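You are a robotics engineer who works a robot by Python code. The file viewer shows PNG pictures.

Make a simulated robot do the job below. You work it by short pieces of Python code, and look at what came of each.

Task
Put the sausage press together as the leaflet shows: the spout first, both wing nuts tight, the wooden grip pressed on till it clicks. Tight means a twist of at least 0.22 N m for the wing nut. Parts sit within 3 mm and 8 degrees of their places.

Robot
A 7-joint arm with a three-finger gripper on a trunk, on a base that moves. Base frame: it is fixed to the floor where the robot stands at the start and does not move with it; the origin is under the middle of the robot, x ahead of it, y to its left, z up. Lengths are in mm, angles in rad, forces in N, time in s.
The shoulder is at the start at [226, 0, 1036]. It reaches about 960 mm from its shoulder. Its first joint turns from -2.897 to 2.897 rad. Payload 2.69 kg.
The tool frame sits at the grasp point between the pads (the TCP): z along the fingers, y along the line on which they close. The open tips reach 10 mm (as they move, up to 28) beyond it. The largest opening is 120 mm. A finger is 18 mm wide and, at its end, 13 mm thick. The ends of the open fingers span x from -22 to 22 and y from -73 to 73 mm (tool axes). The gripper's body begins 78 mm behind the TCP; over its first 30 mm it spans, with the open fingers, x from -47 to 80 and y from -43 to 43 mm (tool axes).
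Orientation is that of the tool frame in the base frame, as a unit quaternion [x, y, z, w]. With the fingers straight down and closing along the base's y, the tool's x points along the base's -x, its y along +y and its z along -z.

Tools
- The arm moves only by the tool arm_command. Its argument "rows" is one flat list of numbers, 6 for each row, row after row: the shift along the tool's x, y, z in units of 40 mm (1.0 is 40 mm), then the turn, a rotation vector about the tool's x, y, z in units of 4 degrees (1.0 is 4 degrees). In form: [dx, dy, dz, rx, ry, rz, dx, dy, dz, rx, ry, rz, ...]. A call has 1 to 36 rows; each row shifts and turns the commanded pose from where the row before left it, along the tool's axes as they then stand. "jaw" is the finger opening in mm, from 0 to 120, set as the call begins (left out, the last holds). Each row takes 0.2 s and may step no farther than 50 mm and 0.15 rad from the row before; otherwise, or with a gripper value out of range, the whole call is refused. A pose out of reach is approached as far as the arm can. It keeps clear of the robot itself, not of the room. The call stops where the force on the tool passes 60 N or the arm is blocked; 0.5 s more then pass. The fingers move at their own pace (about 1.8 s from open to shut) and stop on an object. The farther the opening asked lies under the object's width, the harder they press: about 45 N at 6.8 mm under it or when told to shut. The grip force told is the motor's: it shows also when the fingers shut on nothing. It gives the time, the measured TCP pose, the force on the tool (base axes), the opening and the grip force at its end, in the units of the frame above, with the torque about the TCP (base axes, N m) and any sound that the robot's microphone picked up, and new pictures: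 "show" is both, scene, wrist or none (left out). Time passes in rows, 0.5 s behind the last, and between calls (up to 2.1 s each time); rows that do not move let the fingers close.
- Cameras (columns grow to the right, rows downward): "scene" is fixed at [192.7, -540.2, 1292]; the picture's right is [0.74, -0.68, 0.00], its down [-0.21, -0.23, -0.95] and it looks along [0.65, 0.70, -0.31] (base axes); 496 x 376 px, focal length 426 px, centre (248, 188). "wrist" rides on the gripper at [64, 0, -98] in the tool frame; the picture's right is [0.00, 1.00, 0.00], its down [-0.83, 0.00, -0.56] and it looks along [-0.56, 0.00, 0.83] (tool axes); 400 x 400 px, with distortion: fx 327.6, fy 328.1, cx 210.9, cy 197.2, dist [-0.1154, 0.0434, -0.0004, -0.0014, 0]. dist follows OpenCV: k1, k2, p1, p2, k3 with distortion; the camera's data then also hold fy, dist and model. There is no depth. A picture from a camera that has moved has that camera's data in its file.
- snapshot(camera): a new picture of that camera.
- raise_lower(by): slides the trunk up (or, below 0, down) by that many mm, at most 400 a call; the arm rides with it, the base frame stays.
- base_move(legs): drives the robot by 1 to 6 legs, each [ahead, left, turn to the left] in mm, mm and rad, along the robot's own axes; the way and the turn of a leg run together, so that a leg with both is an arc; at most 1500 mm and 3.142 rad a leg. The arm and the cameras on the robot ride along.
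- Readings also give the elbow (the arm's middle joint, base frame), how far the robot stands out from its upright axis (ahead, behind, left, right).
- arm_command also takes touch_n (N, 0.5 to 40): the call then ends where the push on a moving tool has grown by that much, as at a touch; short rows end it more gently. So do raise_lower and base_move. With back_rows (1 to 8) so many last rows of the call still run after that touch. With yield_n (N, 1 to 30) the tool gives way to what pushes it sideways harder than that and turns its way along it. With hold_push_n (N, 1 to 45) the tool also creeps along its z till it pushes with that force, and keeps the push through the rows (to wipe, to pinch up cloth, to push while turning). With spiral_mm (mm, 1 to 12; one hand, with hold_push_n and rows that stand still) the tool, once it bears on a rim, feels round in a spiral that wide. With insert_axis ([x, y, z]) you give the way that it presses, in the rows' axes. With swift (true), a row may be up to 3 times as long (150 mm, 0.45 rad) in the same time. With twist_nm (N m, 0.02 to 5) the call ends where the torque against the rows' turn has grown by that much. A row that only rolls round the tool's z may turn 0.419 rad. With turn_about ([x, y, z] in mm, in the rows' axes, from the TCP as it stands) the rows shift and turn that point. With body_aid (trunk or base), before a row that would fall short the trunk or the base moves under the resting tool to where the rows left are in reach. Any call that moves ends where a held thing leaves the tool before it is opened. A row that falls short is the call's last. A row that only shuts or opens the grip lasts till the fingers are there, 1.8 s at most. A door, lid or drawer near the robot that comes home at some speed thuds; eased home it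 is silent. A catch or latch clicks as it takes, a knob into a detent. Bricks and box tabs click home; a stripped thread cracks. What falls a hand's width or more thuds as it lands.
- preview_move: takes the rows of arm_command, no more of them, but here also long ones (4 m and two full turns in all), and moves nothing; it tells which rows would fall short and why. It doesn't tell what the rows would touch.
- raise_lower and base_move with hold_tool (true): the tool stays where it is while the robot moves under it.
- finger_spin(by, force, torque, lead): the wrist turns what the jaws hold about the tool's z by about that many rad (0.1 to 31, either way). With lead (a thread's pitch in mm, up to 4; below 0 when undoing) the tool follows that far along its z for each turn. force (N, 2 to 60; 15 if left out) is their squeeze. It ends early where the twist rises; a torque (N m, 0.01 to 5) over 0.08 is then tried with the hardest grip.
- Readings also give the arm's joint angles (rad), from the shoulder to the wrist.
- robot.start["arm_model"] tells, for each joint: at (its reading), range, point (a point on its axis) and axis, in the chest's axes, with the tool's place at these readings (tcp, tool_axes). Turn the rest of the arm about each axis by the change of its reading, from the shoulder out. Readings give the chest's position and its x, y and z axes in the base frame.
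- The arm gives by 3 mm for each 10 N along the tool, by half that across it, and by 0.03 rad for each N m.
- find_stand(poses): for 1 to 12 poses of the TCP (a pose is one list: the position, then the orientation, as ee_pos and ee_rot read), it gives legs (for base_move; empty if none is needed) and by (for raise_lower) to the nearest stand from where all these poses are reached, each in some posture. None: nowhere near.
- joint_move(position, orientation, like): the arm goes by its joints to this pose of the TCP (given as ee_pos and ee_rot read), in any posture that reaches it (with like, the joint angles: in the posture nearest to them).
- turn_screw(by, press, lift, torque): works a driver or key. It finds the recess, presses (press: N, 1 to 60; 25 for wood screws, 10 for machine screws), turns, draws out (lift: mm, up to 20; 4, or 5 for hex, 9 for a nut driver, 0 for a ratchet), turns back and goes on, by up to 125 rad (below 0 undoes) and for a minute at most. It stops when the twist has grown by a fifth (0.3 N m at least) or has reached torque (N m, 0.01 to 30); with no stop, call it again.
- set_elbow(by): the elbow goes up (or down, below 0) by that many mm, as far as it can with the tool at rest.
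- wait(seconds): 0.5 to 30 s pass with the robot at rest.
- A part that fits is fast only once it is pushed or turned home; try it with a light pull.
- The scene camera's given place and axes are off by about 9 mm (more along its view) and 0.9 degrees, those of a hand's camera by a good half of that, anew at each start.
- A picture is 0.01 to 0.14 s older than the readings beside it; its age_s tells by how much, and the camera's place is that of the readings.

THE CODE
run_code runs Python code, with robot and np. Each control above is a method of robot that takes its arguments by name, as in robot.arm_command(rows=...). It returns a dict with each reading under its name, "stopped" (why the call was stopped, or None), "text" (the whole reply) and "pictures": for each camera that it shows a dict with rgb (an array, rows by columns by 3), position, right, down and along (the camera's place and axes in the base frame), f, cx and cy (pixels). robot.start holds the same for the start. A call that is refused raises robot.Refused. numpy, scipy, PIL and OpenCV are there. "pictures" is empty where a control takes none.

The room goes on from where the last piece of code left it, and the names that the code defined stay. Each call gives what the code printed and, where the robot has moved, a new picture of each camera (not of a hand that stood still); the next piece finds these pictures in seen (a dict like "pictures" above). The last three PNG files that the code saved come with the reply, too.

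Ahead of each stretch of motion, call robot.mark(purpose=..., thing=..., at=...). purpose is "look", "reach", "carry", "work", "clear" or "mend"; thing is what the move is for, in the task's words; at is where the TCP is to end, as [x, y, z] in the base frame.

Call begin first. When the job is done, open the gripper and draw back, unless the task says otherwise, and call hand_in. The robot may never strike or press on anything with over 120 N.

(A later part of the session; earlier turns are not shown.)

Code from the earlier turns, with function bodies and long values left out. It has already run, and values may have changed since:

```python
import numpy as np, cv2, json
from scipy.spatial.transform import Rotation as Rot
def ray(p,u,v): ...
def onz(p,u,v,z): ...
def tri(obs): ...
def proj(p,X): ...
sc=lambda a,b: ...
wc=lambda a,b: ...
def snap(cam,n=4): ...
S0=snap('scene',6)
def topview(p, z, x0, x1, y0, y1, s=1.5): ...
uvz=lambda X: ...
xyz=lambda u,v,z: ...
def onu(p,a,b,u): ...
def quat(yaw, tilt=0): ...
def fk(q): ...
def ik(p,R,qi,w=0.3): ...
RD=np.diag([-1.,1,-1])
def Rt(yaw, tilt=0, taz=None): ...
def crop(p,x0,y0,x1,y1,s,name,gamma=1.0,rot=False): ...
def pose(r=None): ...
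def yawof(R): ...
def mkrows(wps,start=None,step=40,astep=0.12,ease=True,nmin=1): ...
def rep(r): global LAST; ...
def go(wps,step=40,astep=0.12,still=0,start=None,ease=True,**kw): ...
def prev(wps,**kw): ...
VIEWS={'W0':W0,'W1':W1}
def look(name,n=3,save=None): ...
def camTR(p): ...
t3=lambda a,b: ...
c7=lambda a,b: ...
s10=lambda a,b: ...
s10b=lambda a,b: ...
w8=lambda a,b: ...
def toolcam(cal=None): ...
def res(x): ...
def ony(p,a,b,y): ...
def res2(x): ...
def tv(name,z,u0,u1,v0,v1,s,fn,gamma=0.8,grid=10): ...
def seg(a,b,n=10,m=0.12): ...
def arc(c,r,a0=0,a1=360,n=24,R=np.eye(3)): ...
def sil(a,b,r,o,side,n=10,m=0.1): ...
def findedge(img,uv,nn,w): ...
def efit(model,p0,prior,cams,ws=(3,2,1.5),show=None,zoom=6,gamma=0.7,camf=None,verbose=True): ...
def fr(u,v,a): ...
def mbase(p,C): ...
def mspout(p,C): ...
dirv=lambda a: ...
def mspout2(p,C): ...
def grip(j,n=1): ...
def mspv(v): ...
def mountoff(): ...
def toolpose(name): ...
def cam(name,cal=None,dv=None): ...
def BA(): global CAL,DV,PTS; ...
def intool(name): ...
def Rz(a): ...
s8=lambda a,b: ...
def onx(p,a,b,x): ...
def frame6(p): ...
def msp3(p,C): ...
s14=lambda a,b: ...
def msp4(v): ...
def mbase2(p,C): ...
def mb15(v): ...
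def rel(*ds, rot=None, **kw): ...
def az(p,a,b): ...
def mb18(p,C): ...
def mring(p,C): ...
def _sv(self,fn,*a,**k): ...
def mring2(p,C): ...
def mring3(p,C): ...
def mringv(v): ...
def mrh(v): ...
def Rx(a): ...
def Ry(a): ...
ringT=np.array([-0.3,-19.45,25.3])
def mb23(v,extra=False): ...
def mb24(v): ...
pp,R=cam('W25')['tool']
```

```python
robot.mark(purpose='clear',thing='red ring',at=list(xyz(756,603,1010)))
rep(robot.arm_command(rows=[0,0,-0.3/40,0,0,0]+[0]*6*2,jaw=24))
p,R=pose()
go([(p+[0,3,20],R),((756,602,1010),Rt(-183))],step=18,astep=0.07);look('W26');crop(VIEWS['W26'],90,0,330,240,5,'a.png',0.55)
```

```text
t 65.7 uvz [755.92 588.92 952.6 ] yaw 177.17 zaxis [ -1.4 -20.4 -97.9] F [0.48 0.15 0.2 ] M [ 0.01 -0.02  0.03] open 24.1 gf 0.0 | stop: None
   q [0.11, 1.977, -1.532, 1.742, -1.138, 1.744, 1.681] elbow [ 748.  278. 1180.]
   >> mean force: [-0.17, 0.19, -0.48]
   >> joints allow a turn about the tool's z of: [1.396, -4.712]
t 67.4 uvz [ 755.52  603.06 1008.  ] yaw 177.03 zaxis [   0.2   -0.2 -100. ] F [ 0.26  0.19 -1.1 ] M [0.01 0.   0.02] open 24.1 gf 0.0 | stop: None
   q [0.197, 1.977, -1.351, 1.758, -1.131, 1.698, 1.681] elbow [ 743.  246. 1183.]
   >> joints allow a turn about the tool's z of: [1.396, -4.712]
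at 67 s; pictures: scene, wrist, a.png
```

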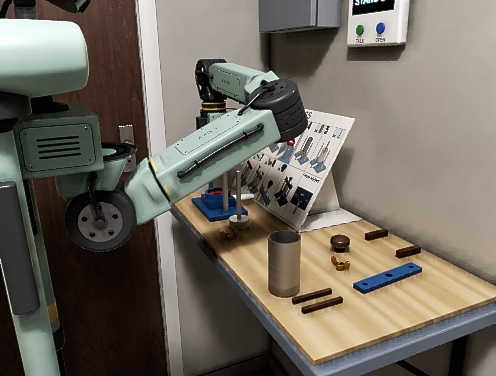

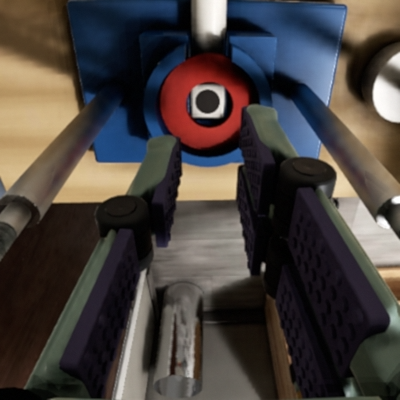

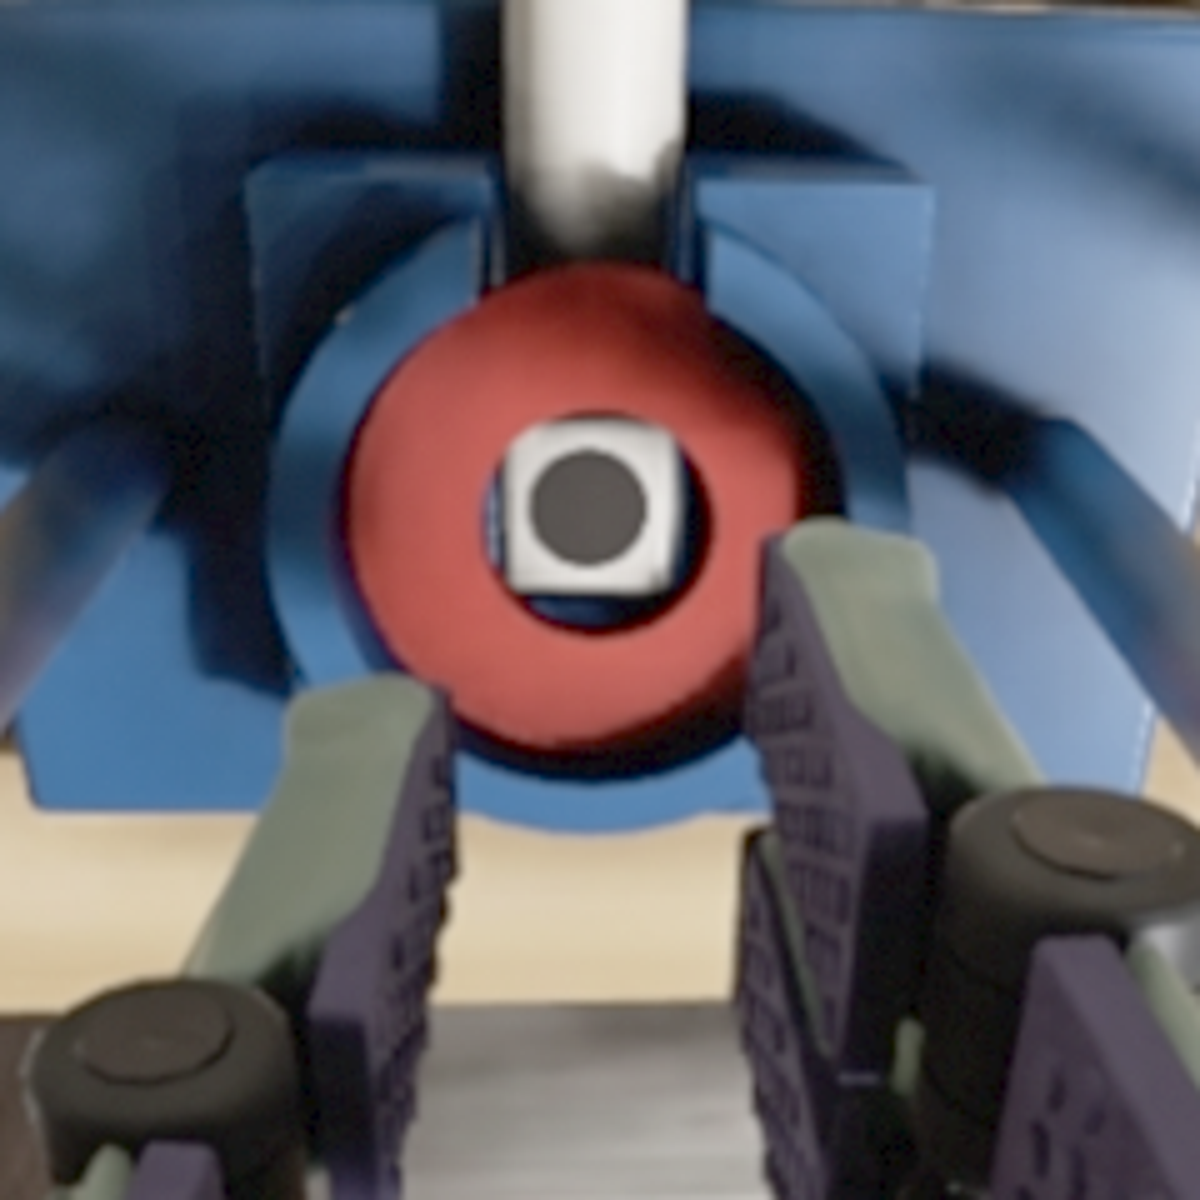

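```python
VIEWS['S4']=snap('scene',6)
crop(VIEWS['S4'],185,170,250,230,16,'a.png',0.6)
def m26(p,C):
    v='W26';F,R=fr(p['u'],p['v'],-2.9);zc=p['zc'];Fr,Rr=frame6(dict(u=p['u']+p['du'],v=p['v']+p['dv'],z=zc+p['dz'],a=0,pitch=p['pitch'],roll=p['roll']))
    return [(v,arc(F(0,0,zc),36.55,50,115,10,R)),(v,arc(F(0,0,zc),36.55,165,195,6,R)),(v,arc(F(0,0,zc),29.45,150,210,10,R)),(v,arc(F(0,0,zc),29.45,-85,-35,8,R)),(v,arc(F(0,0,zc),36.55,-80,-30,8,R)),
      (v,arc(Fr(0,0,0),29.05,75,180,14,Rr)),(v,arc(Fr(0,0,-3),29.05,-22,15,6,Rr)),(v,arc(Fr(0,0,0),13.7,0,360,20,Rr)),(v,arc(F(p['hx'],p['hy'],zc-14.3),7.04,R=R))]
o=efit(m26,dict(u=756.3,v=603.7,zc=926,du=0,dv=0,dz=-11,pitch=0,roll=0,hx=1,hy=0),{'zc':1,'du':0.5,'dv':0.5,'dz':4,'pitch':5,'roll':5},{'W26':cam('W26')},show='b.png',gamma=0.5)
crop(S0,255,220,315,305,13,'c.png',0.8)
```

```text
u=756.39(0.08) v=603.83(0.05) zc=925.07(0.19) du=-0.21(0.17) dv=-0.92(0.10) dz=-8.73(0.56) pitch=-0.66(0.92) roll=0.43(1.08) hx=0.51(0.11) hy=0.26(0.10) | rms px 0.30
at 67 s; pictures: a.png, b.png, c.png
```

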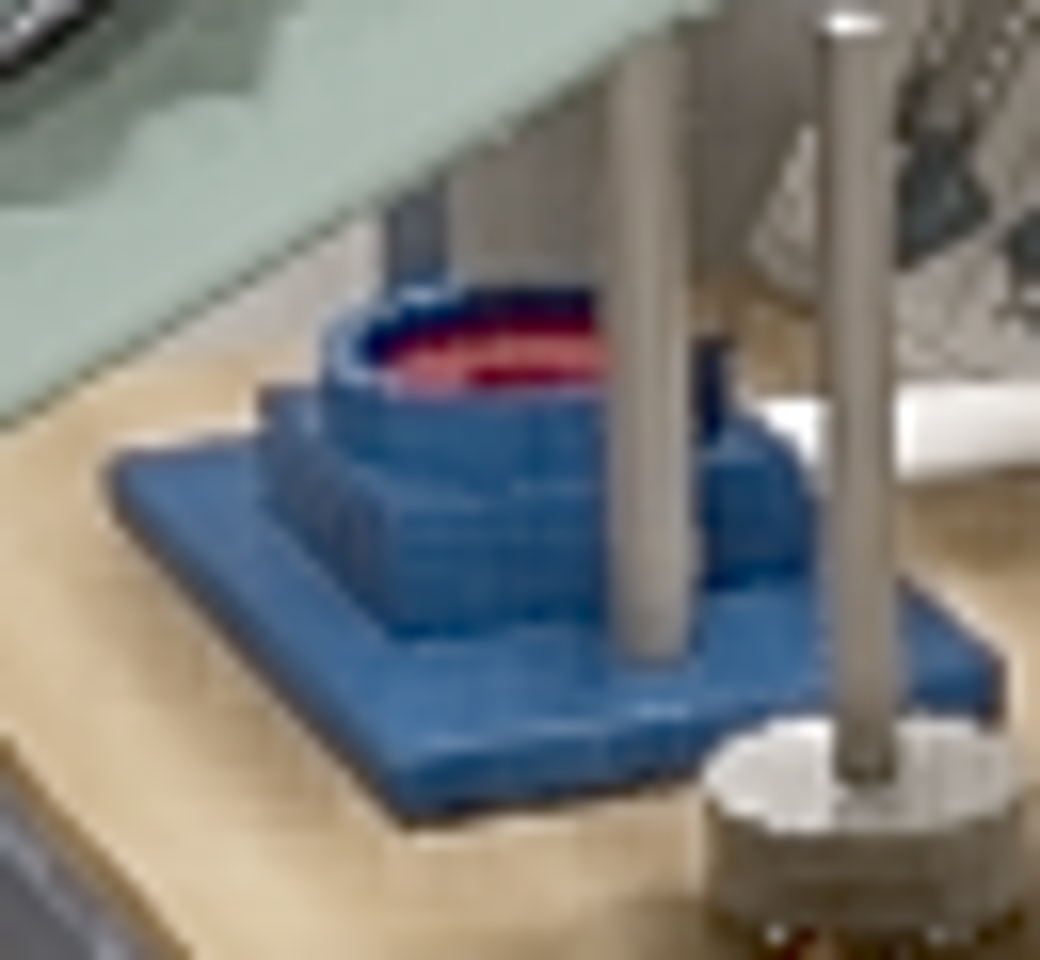

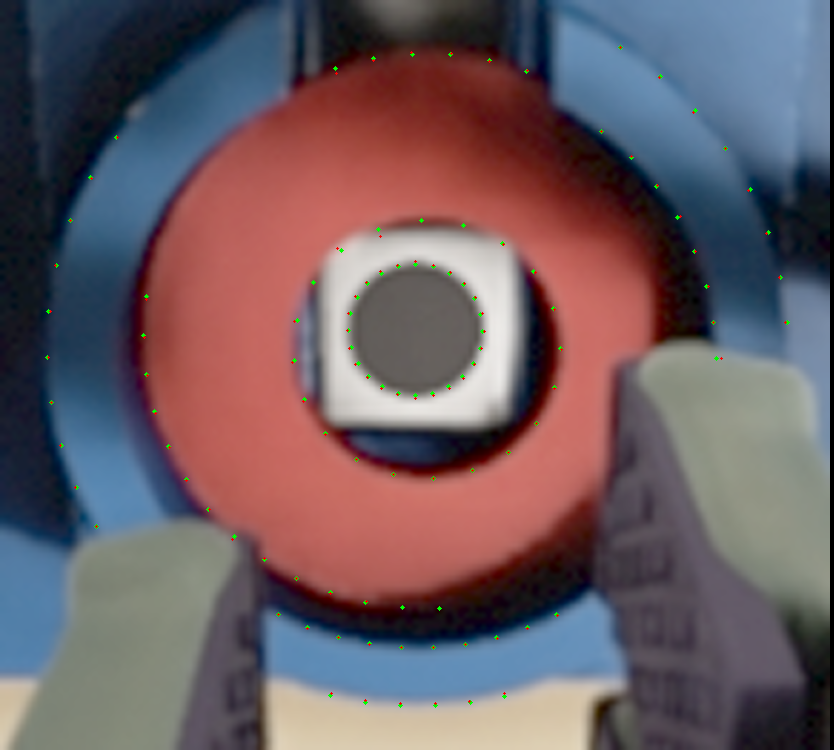

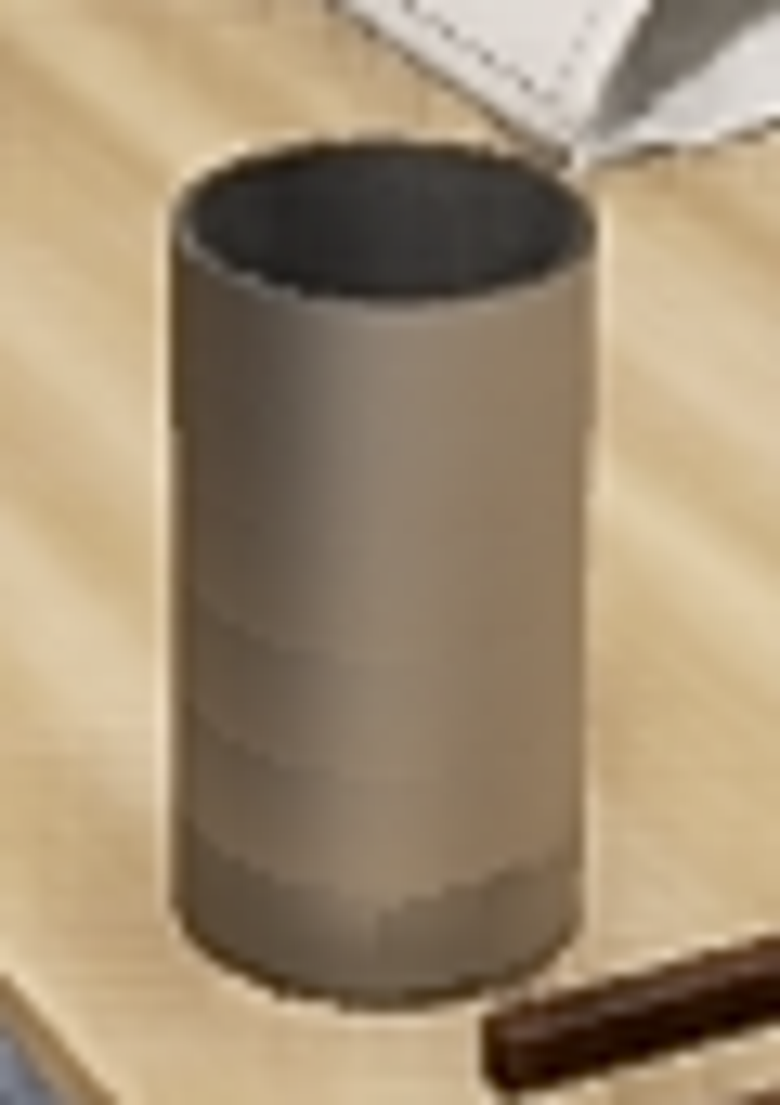

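```python
def mbar0(p,C):
    a=[p['u'],p['v'],p['z0']];b=[p['u'],p['v'],p['z0']+p['h']];o=C['S0']['position']
    return [('S0',sil(a,b,p['r'],o,1)),('S0',sil(a,b,p['r'],o,-1)),('S0',arc(a,p['r'],170,300,12)),('S0',arc(b,p['r'],0,120,12)),('S0',arc(b,p['r']-2,180,300,12))]
CS=cam('S0');c13=lambda a,b:(255+a/13,220+b/13)
b0=onz(CS,*c13(378,905),872);print(b0)
BR=efit(mbar0,dict(u=b0[0],v=b0[1],z0=872,h=105,r=29),{'z0':0.5},{'S0':CS},show='b.png',ws=(4,3,2))
w=[((756,602,1075),Rt(-180)),((750,540,1090),Rt(-168)),((720,330,1085),Rt(-125)),((BR['u'],BR['v']+10,1060),Rt(-95)),((BR['u'],BR['v'],1030),Rt(-93))]
prev(w)
```

```text
[700.06 147.55 872.  ]
u=700.82(0.48) v=148.49(0.80) z0=872.01(0.50) h=104.99(0.29) r=28.78(0.14) | rms px 0.31
every row is in reach
at 67 s; pictures: scene, wrist, b.png
```

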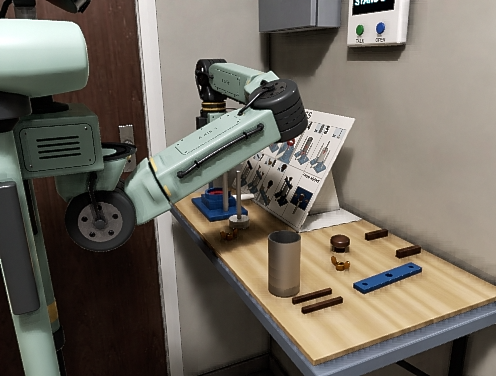

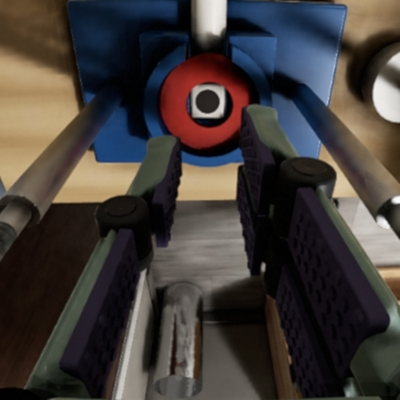

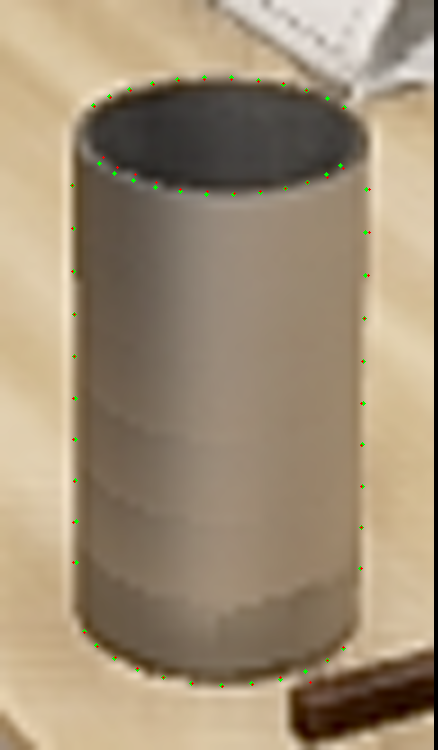

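```python
w=[((756,602,1082),Rt(-181)),((750,540,1097),Rt(-168)),((720,330,1085),Rt(-125)),((BR['u'],BR['v']+12,1055),Rt(-95)),((BR['u'],BR['v'],1025),Rt(-93))]
robot.mark(purpose='reach',thing='barrel',at=list(xyz(BR['u'],BR['v'],972)))
go(w,jaw=80);look('W27',save='a.png')
```

```text
t 71.1 uvz [ 701.72  148.14 1026.4 ] yaw -92.87 zaxis [   0.4    0.2 -100. ] F [ 0.05 -0.82 -0.5 ] M [-0.01  0.01  0.01] open 79.9 gf 0.2 | stop: None
   q [1.62, 1.847, -1.004, 2.213, -0.997, 1.82, -0.773] elbow [ 430.  -63. 1155.]
   >> joints allow a turn about the tool's z of: [0.524, -2.269]
at 71 s; pictures: scene, wrist, a.png
```

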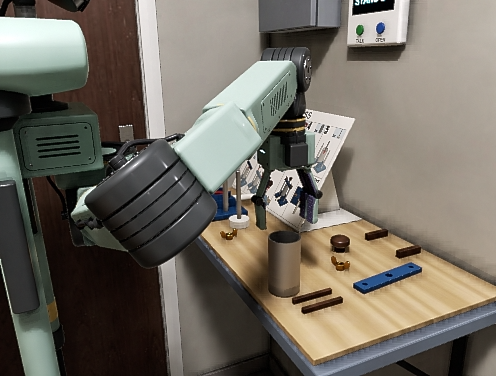

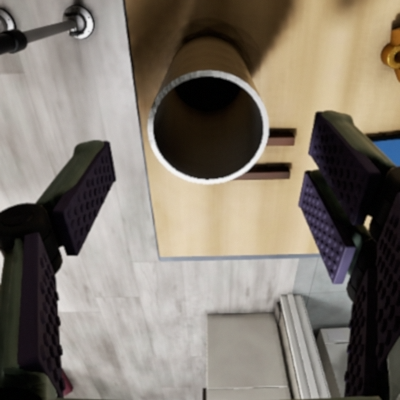

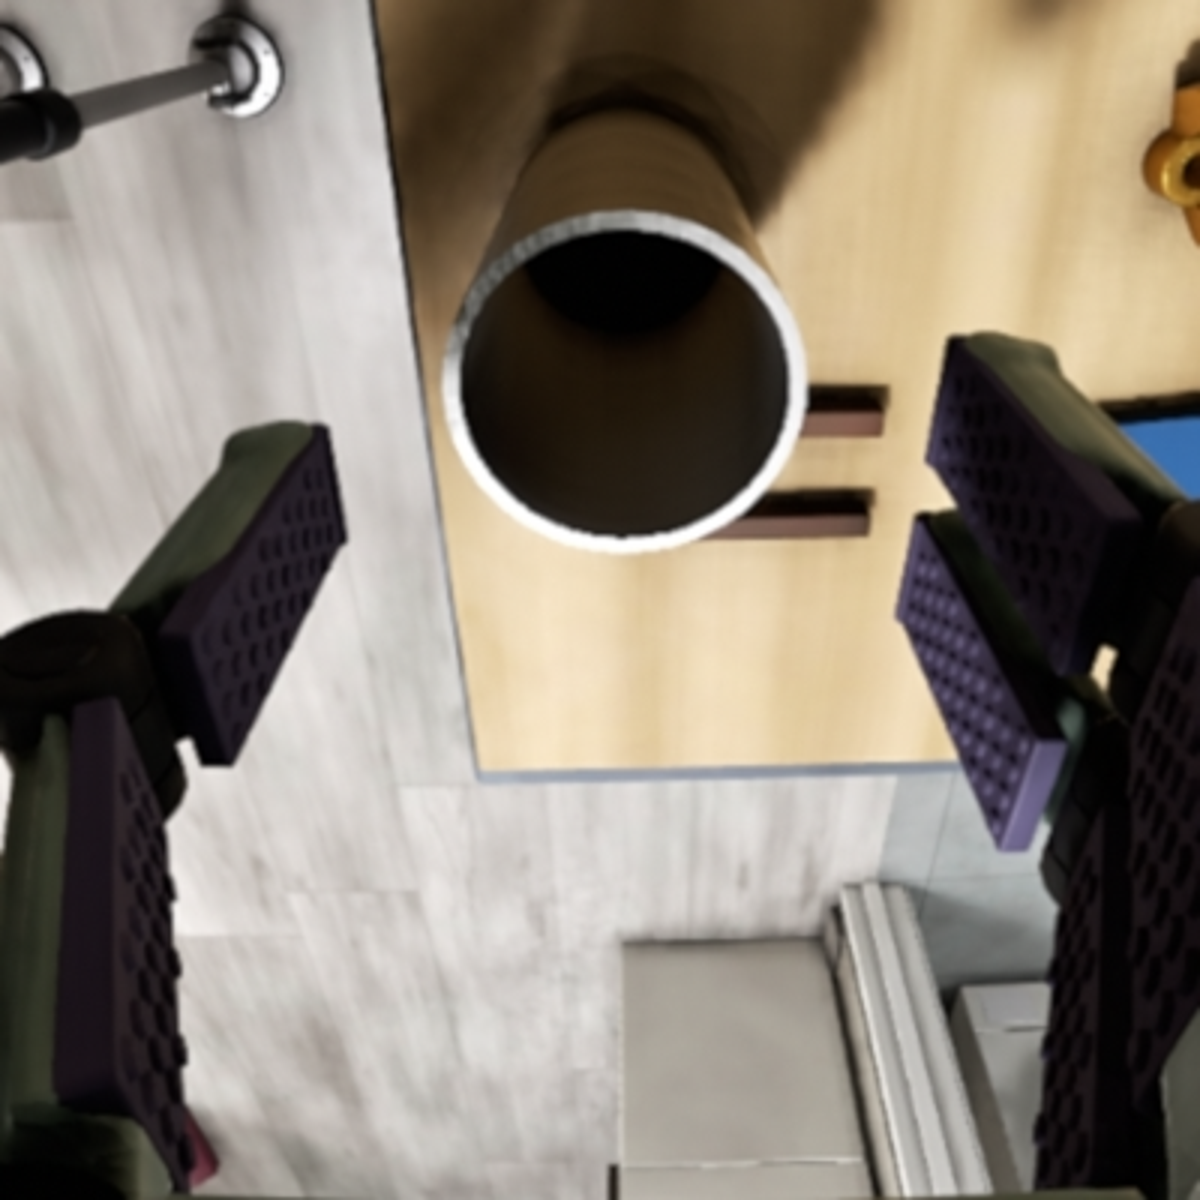

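```python
def mbar1(p,C):
    b=[p['u'],p['v'],p['z0']+p['h']]
    return mbar0(p,C)+[('W27',arc(b,p['r'],0,360,30)),('W27',arc(b,p['ri'],0,360,30))]
BR=efit(mbar1,dict(BR,ri=26.3),{'z0':1},{'S0':CS,'W27':cam('W27')},ws=(4,2,1.5),show='b.png')
pp,R=cam('W27')['tool'];print(pp,R[:,2]*1000)
d=np.array([BR['u'],BR['v'],0])-pp*[1,1,0];print(d)
rel(d+[0,0,-15],d+[0,0,973-pp[2]],step=16,rot=Rot.from_rotvec([-0.001,0.003,0]).as_matrix(),jaw=72)
look('W28')
def mbh(v):
    def m(p,C):
        b=[p['u'],p['v'],p['z']]
        return [(v,arc(b,28.8,135,225,14)),(v,arc(b,p['ri'],135,225,14)),(v,arc(b,28.8,-45,45,14)),(v,arc(b,p['ri'],-45,45,14))]
    return m
o=efit(mbh('W28'),dict(u=0,v=0,z=4,ri=BR['ri']),{'z':1.5,'ri':0.1},{'W28':intool('W28')},ws=(6,3,2),show='a.png')
```

```text
u=701.15(0.03) v=149.49(0.07) z0=871.73(0.23) h=104.77(0.30) r=29.04(0.04) ri=26.17(0.04) | rms px 0.26
[ 701.71  148.21 1026.12] [   3.16    1.03 -999.99]
[-0.56  1.27  0.  ]
t 72.5 uvz [701.01 149.38 973.3 ] yaw -92.87 zaxis [   0.    -0.3 -100. ] F [-0.83 -0.37  0.6 ] M [-0.01  0.01  0.01] open 71.6 gf 0.1 | stop: None
   q [1.655, 1.833, -1.133, 2.307, -1.082, 1.702, -0.78] elbow [ 420.  -66. 1146.]
   >> joints allow a turn about the tool's z of: [0.524, -2.269]
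u=0.03(0.06) v=-0.23(0.04) z=3.31(0.09) ri=26.20(0.03) | rms px 0.22
at 73 s; pictures: scene, wrist, b.png, a.png
```

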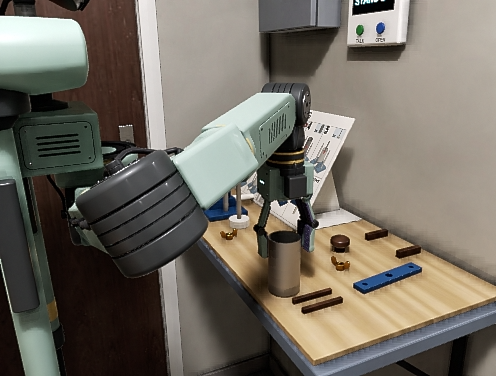

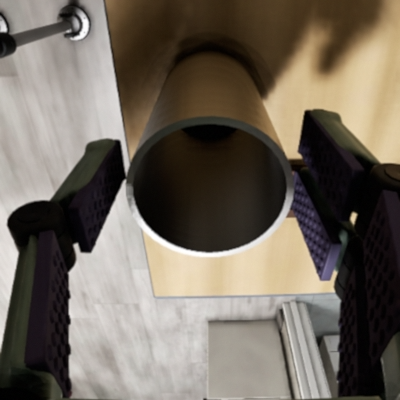

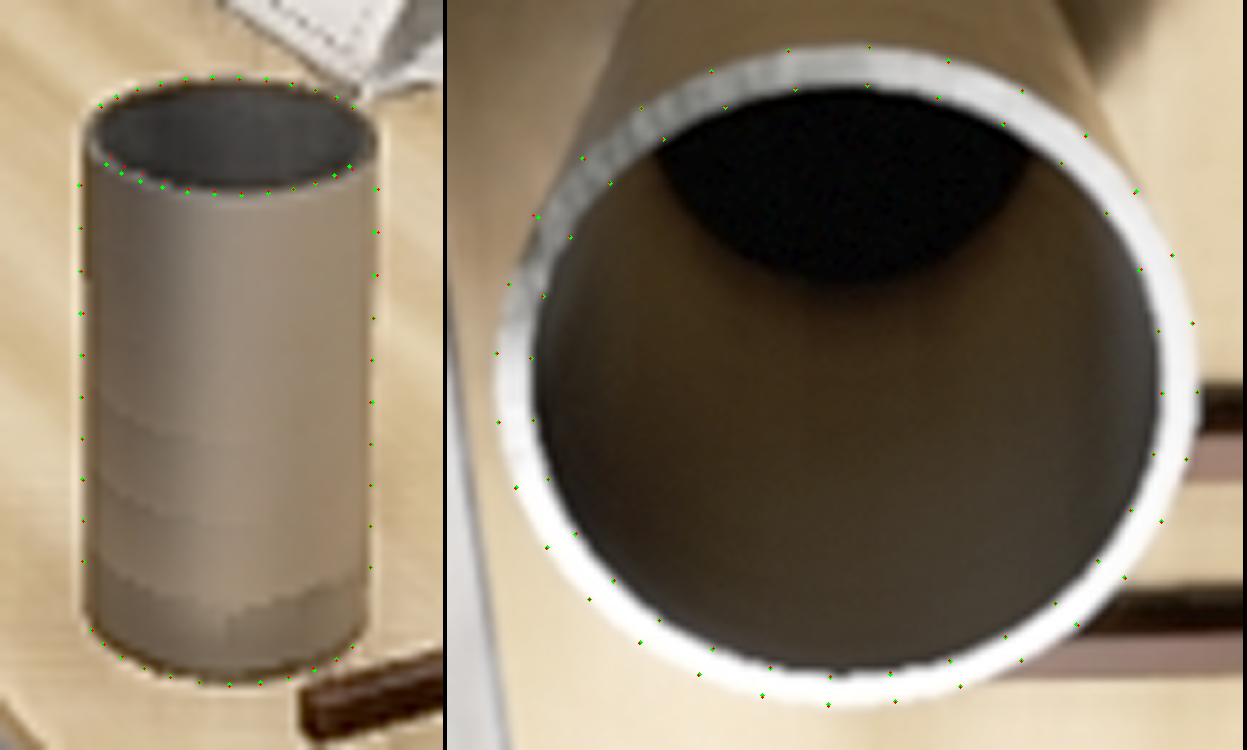

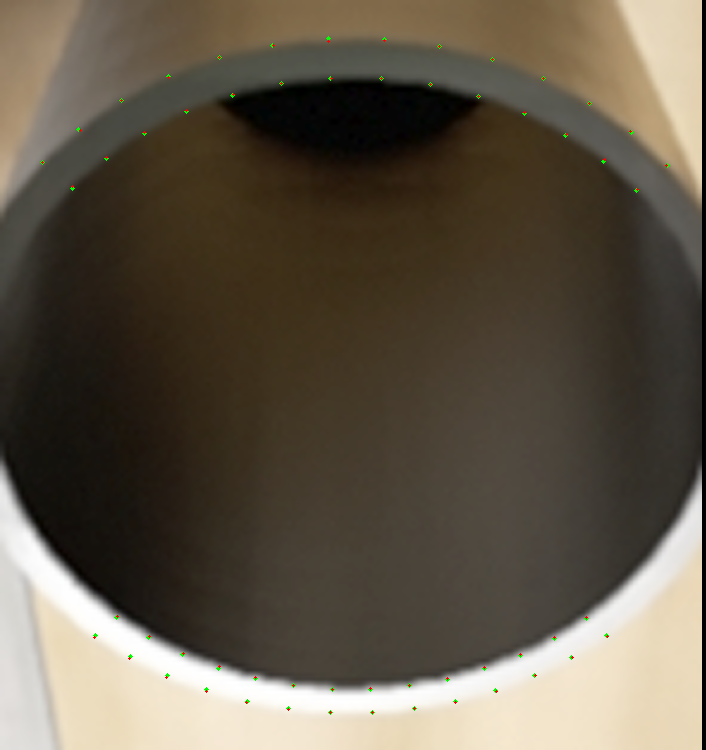

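```python
grip(50);look('W29')
robot.mark(purpose='carry',thing='barrel',at=list(xyz(756,604,1018)))
rel([0,0,12],[-2,3,45],step=12,still=2);look('W30',save='a.png')
def mbh2(v):
    def m(p,C):
        F,R=frame6(dict(p,a=0));b=F(0,0,0);a=F(0,0,-104.8);o=C[v]['position']
        return [(v,arc(b,28.8,135,225,14,R)),(v,arc(b,26.2,135,225,14,R)),(v,arc(b,28.8,-45,45,14,R)),(v,arc(b,26.2,-45,45,14,R)),(v,sil(F(0,0,-25),a,p['r'],o,1)),(v,sil(F(0,0,-25),a,p['r'],o,-1)),(v,arc(a,p['r'],125,235,16,R))]
    return m
for v in ('W28','W29','W30'):
    HB=efit(mbh2(v),dict(u=0,v=0,z=3.3,pitch=0,roll=0,r=28.8),{'z':1.5,'r':0.3,'pitch':2,'roll':2},{v:intool(v)},ws=(4,3,2),show='b.png')
```

```text
t 73.9 uvz [700.82 149.32 973.4 ] yaw -92.87 zaxis [   0.    -0.3 -100. ] F [-0.08  0.92  0.3 ] M [ 0.03 -0.05  0.04] open 57.4 gf 43.8 | stop: None
   q [1.655, 1.833, -1.133, 2.307, -1.082, 1.703, -0.778] elbow [ 420.  -66. 1146.]
   >> mean force: [0.14, 0.02, 0.35]
   >> joints allow a turn about the tool's z of: [0.524, -2.269]
t 75.4 uvz [ 700.39  152.64 1018.2 ] yaw -92.87 zaxis [   0.    -0.3 -100. ] F [ 0.13  0.25 -3.4 ] M [-0.01 -0.   -0.01] open 57.4 gf 43.8 | stop: None
   q [1.651, 1.897, -1.035, 2.234, -0.977, 1.758, -0.792] elbow [ 419.  -58. 1168.]
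   >> mean force: [0.1, 0.16, -3.16]
   >> joints allow a turn about the tool's z of: [0.175, -2.269]
u=0.09(0.05) v=-0.23(0.04) z=3.20(0.09) pitch=-0.12(0.06) roll=-0.03(0.05) r=29.05(0.07) | rms px 0.34
u=0.01(0.05) v=0.38(0.04) z=3.19(0.09) pitch=-0.07(0.06) roll=-0.07(0.05) r=28.98(0.07) | rms px 0.29
u=-0.23(0.06) v=0.35(0.05) z=3.57(0.09) pitch=0.25(0.05) roll=0.00(0.05) r=28.68(0.06) | rms px 0.29
at 75 s; pictures: scene, wrist, a.png, b.png
```

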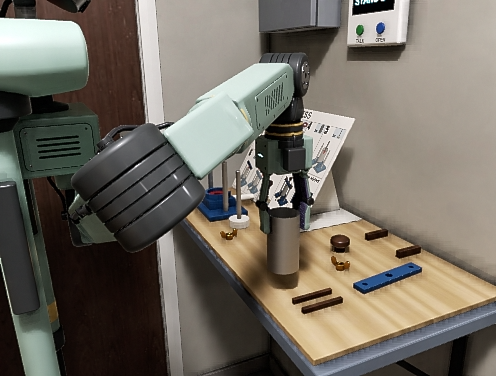

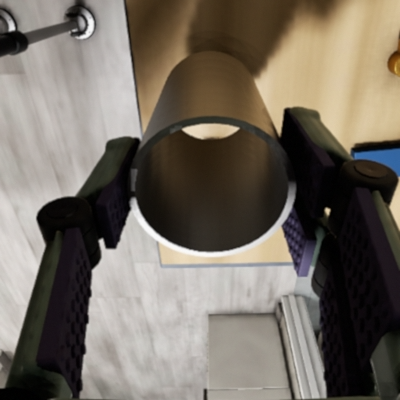

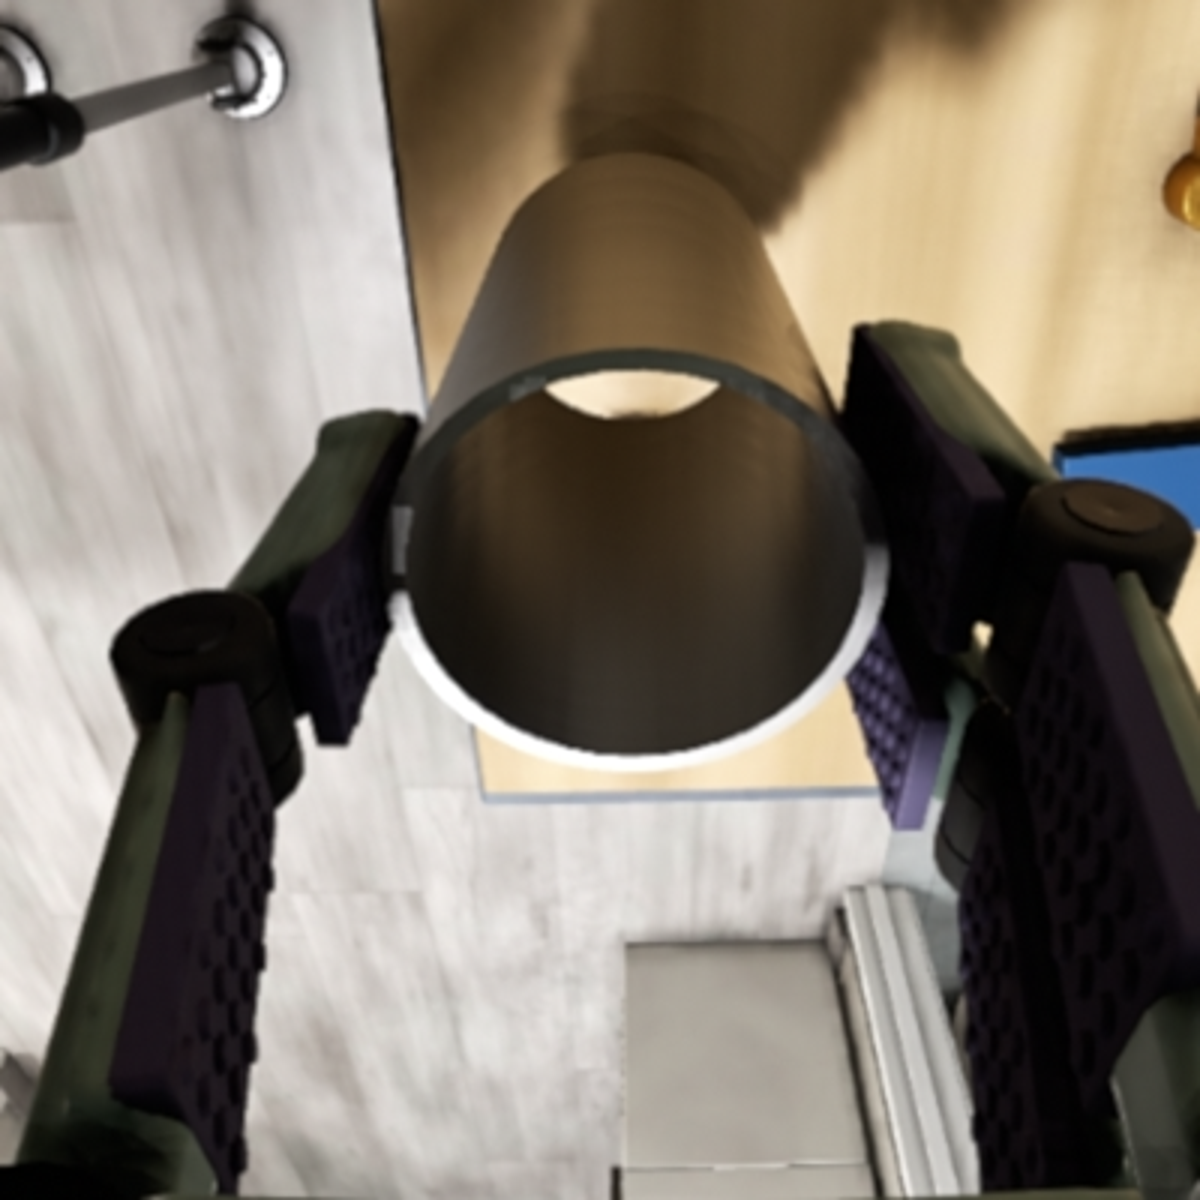

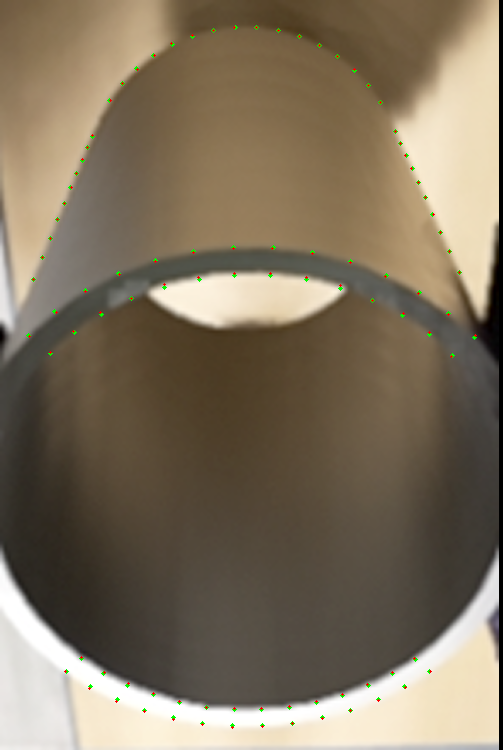

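```python
BC=np.array([756.35,603.75,0])
w=[((690,250,1045),Rt(-93)),((680,450,1048),Rt(-93)),((682,560,1048),Rt(-93)),((698,598,1048),Rt(-93)),((730,605,1046),Rt(-93)),(BC+[-0.37,0,1042],Rt(-93))]
prev(w,step=30)
go(w,step=30,still=1);look('W31',save='a.png')
```

```text
every row is in reach
t 79.6 uvz [ 754.5   604.94 1040.9 ] yaw -92.87 zaxis [  -0.2   -0.3 -100. ] F [ 0.91 -0.23 -3.2 ] M [0.01 0.   0.  ] open 57.4 gf 43.9 | stop: None
   q [0.182, 2.0, -1.3, 1.696, -1.101, 1.763, 0.096] elbow [ 739.  253. 1190.]
   >> joints allow a turn about the tool's z of: [2.967, -3.142]
at 80 s; pictures: scene, wrist, a.png
```

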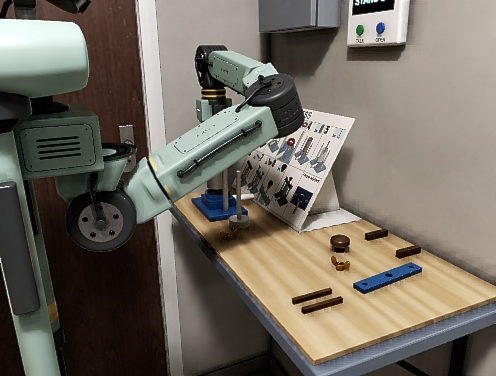

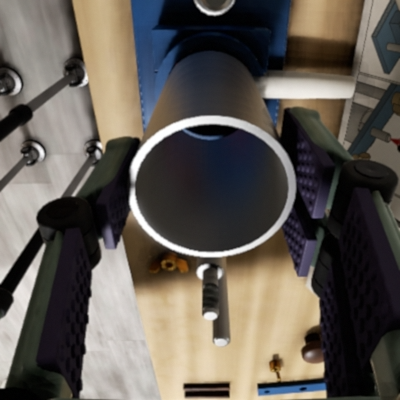

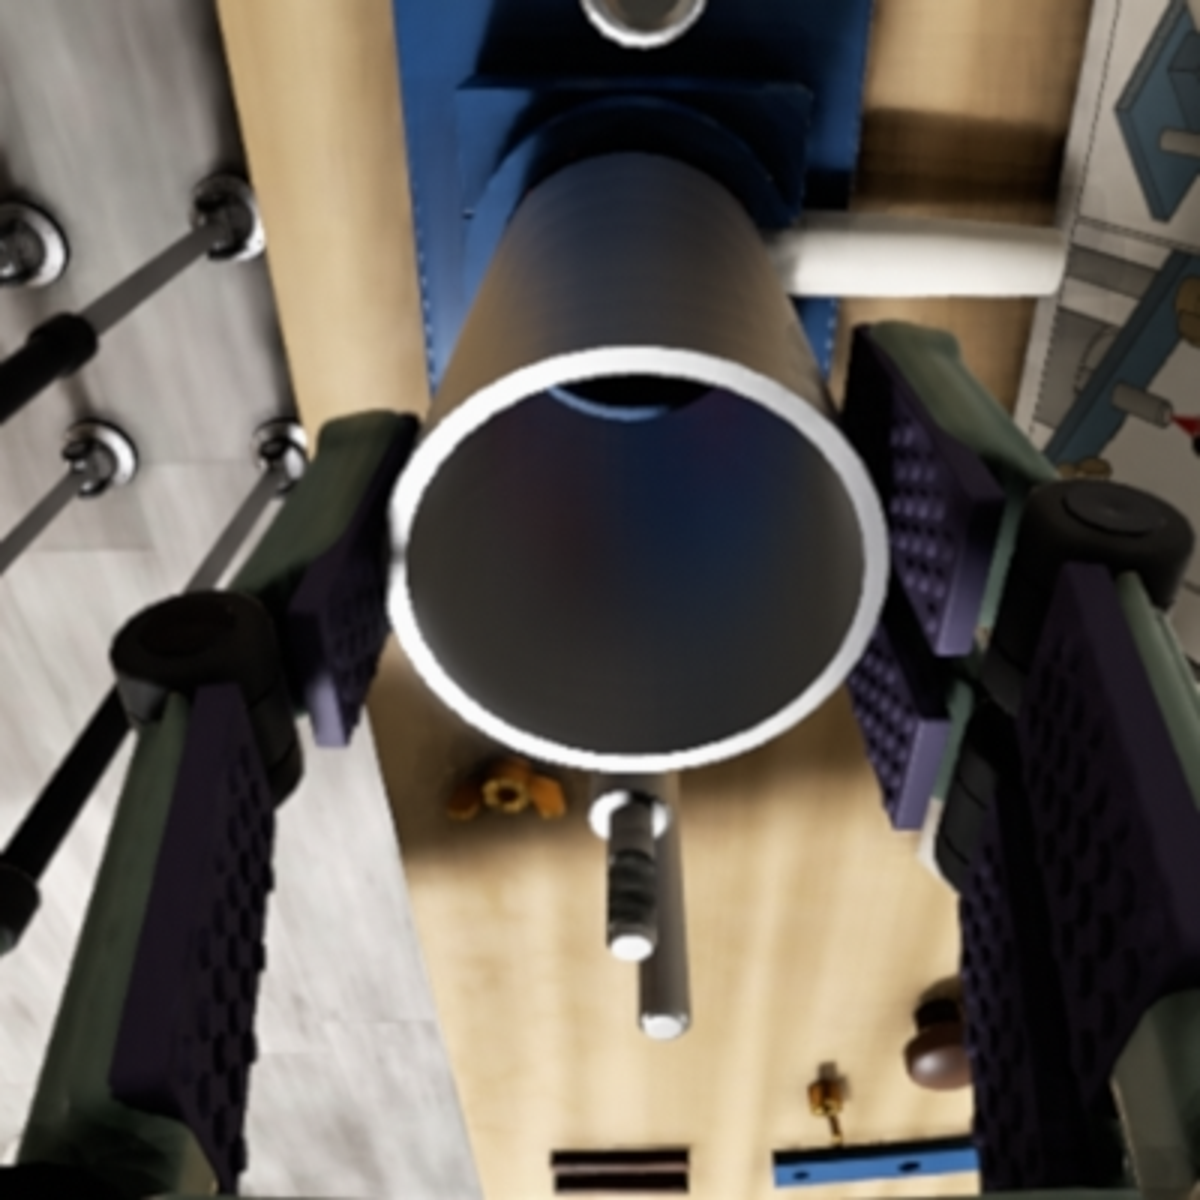

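```python
crop(VIEWS['W31'],135,0,295,150,8,'a.png',0.5)
def m31(v):
    def m(p,C):
        F,R=fr(p['u'],p['v'],p['a']);zc=p['zc'];zs=zc-14;ped=37.75;o=C[v]['position']
        return [(v,arc(F(0,0,zc),36.55,120,170,10,R)),(v,arc(F(0,0,zc),36.55,25,60,8,R)),
          (v,seg(F(-ped,ped,zs),F(ped,ped,zs),14)),(v,seg(F(ped,ped,zs),F(ped,15,zs),6)),(v,seg(F(-ped,ped,zs),F(-ped,15,zs),6)),
          (v,sil(F(0,-62.05,1030),F(0,-62.05,1044),p['rs'],o,1,5)),(v,sil(F(0,-62.05,1030),F(0,-62.05,1044),p['rs'],o,-1,5)),(v,arc(F(0,62.05,p['zsh']),6.9,200,340,10,R))]
    return m
o=efit(m31('W31'),dict(u=756.3,v=603.7,a=-2.9,zc=925.3,rs=4,zsh=1023),{'zc':0.7,'a':0.2,'rs':0.3,'zsh':3},{'W31':cam('W31')},show='b.png',gamma=0.5,ws=(4,3,2))
HB=efit(mbh2('W31'),dict(u=0,v=0.37,z=3.3,pitch=0,roll=0,r=28.8),{'z':1.5,'r':0.1,'pitch':2,'roll':2},{'W31':intool('W31')},ws=(3,2))
pp,R=cam('W31')['tool'];F_,R_=frame6(dict(HB,a=0));bot=pp+R@RD@F_(0,0,-104.8);print('barrel bottom',bot,'axis',R@RD@R_[:,2]*1000)
```

```text
u=755.38(0.04) v=604.89(0.07) a=-3.08(0.05) zc=924.86(0.49) rs=3.84(0.07) zsh=1026.46(0.93) | rms px 0.57
u=-0.23(0.05) v=0.41(0.04) z=3.66(0.10) pitch=0.25(0.05) roll=0.01(0.05) r=28.80(0.06) | rms px 0.39
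barrel bottom [755.05 605.9  939.3 ] axis [   1.97   -2.3  1000.  ]
at 80 s; pictures: a.png, b.png
```

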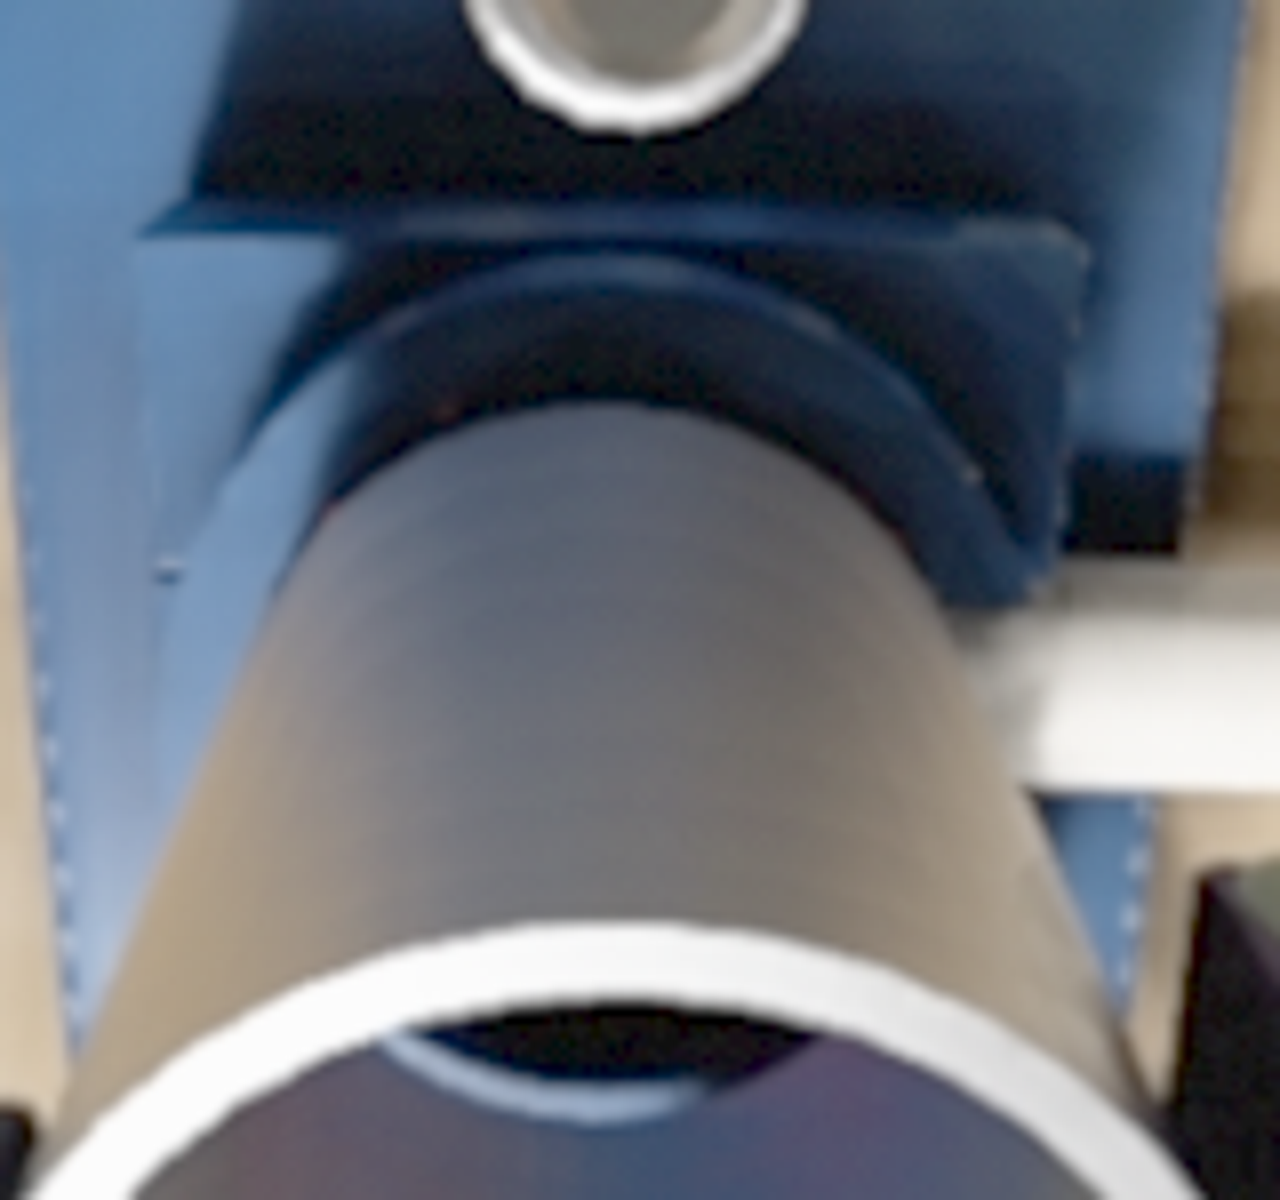

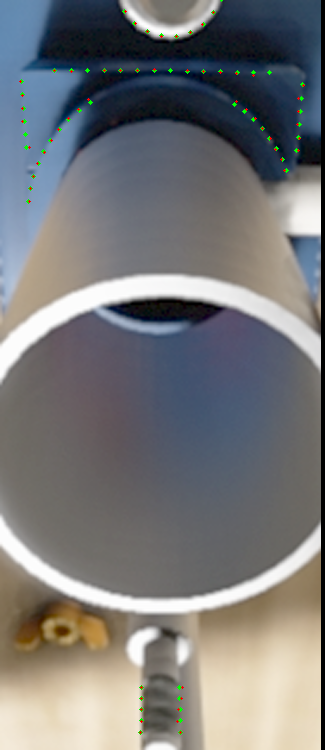

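```python
z0=pose()[0][2]
rel([0.35,-1.0,-6],[0.35,-1.0,-28],step=2.2,ease=False,touch_n=4);print('went down',z0-pose()[0][2])
look('W32');crop(VIEWS['W32'],135,0,295,150,8,'a.png',0.5)
```

```text
t 82.8 uvz [ 755.98  602.26 1018.6 ] yaw -92.87 zaxis [   0.    -0.3 -100. ] F [-0.38  0.19 -2.  ] M [0.   0.02 0.01] open 57.4 gf 43.7 | stop: stopped in row 13: the force on the tool changed by as much as was asked; the commanded pose now lies on the row's line, as far along as the tool got
   q [0.192, 1.974, -1.326, 1.738, -1.127, 1.726, 0.11] elbow [ 744.  251. 1183.]
   >> joints allow a turn about the tool's z of: [2.967, -3.142]
   >> stopped in row 13: the force on the tool changed by as much as was asked; the commanded pose now lies on the row's line, as far along as the tool got
went down 22.300000000000068
at 83 s; pictures: scene, wrist, a.png
```

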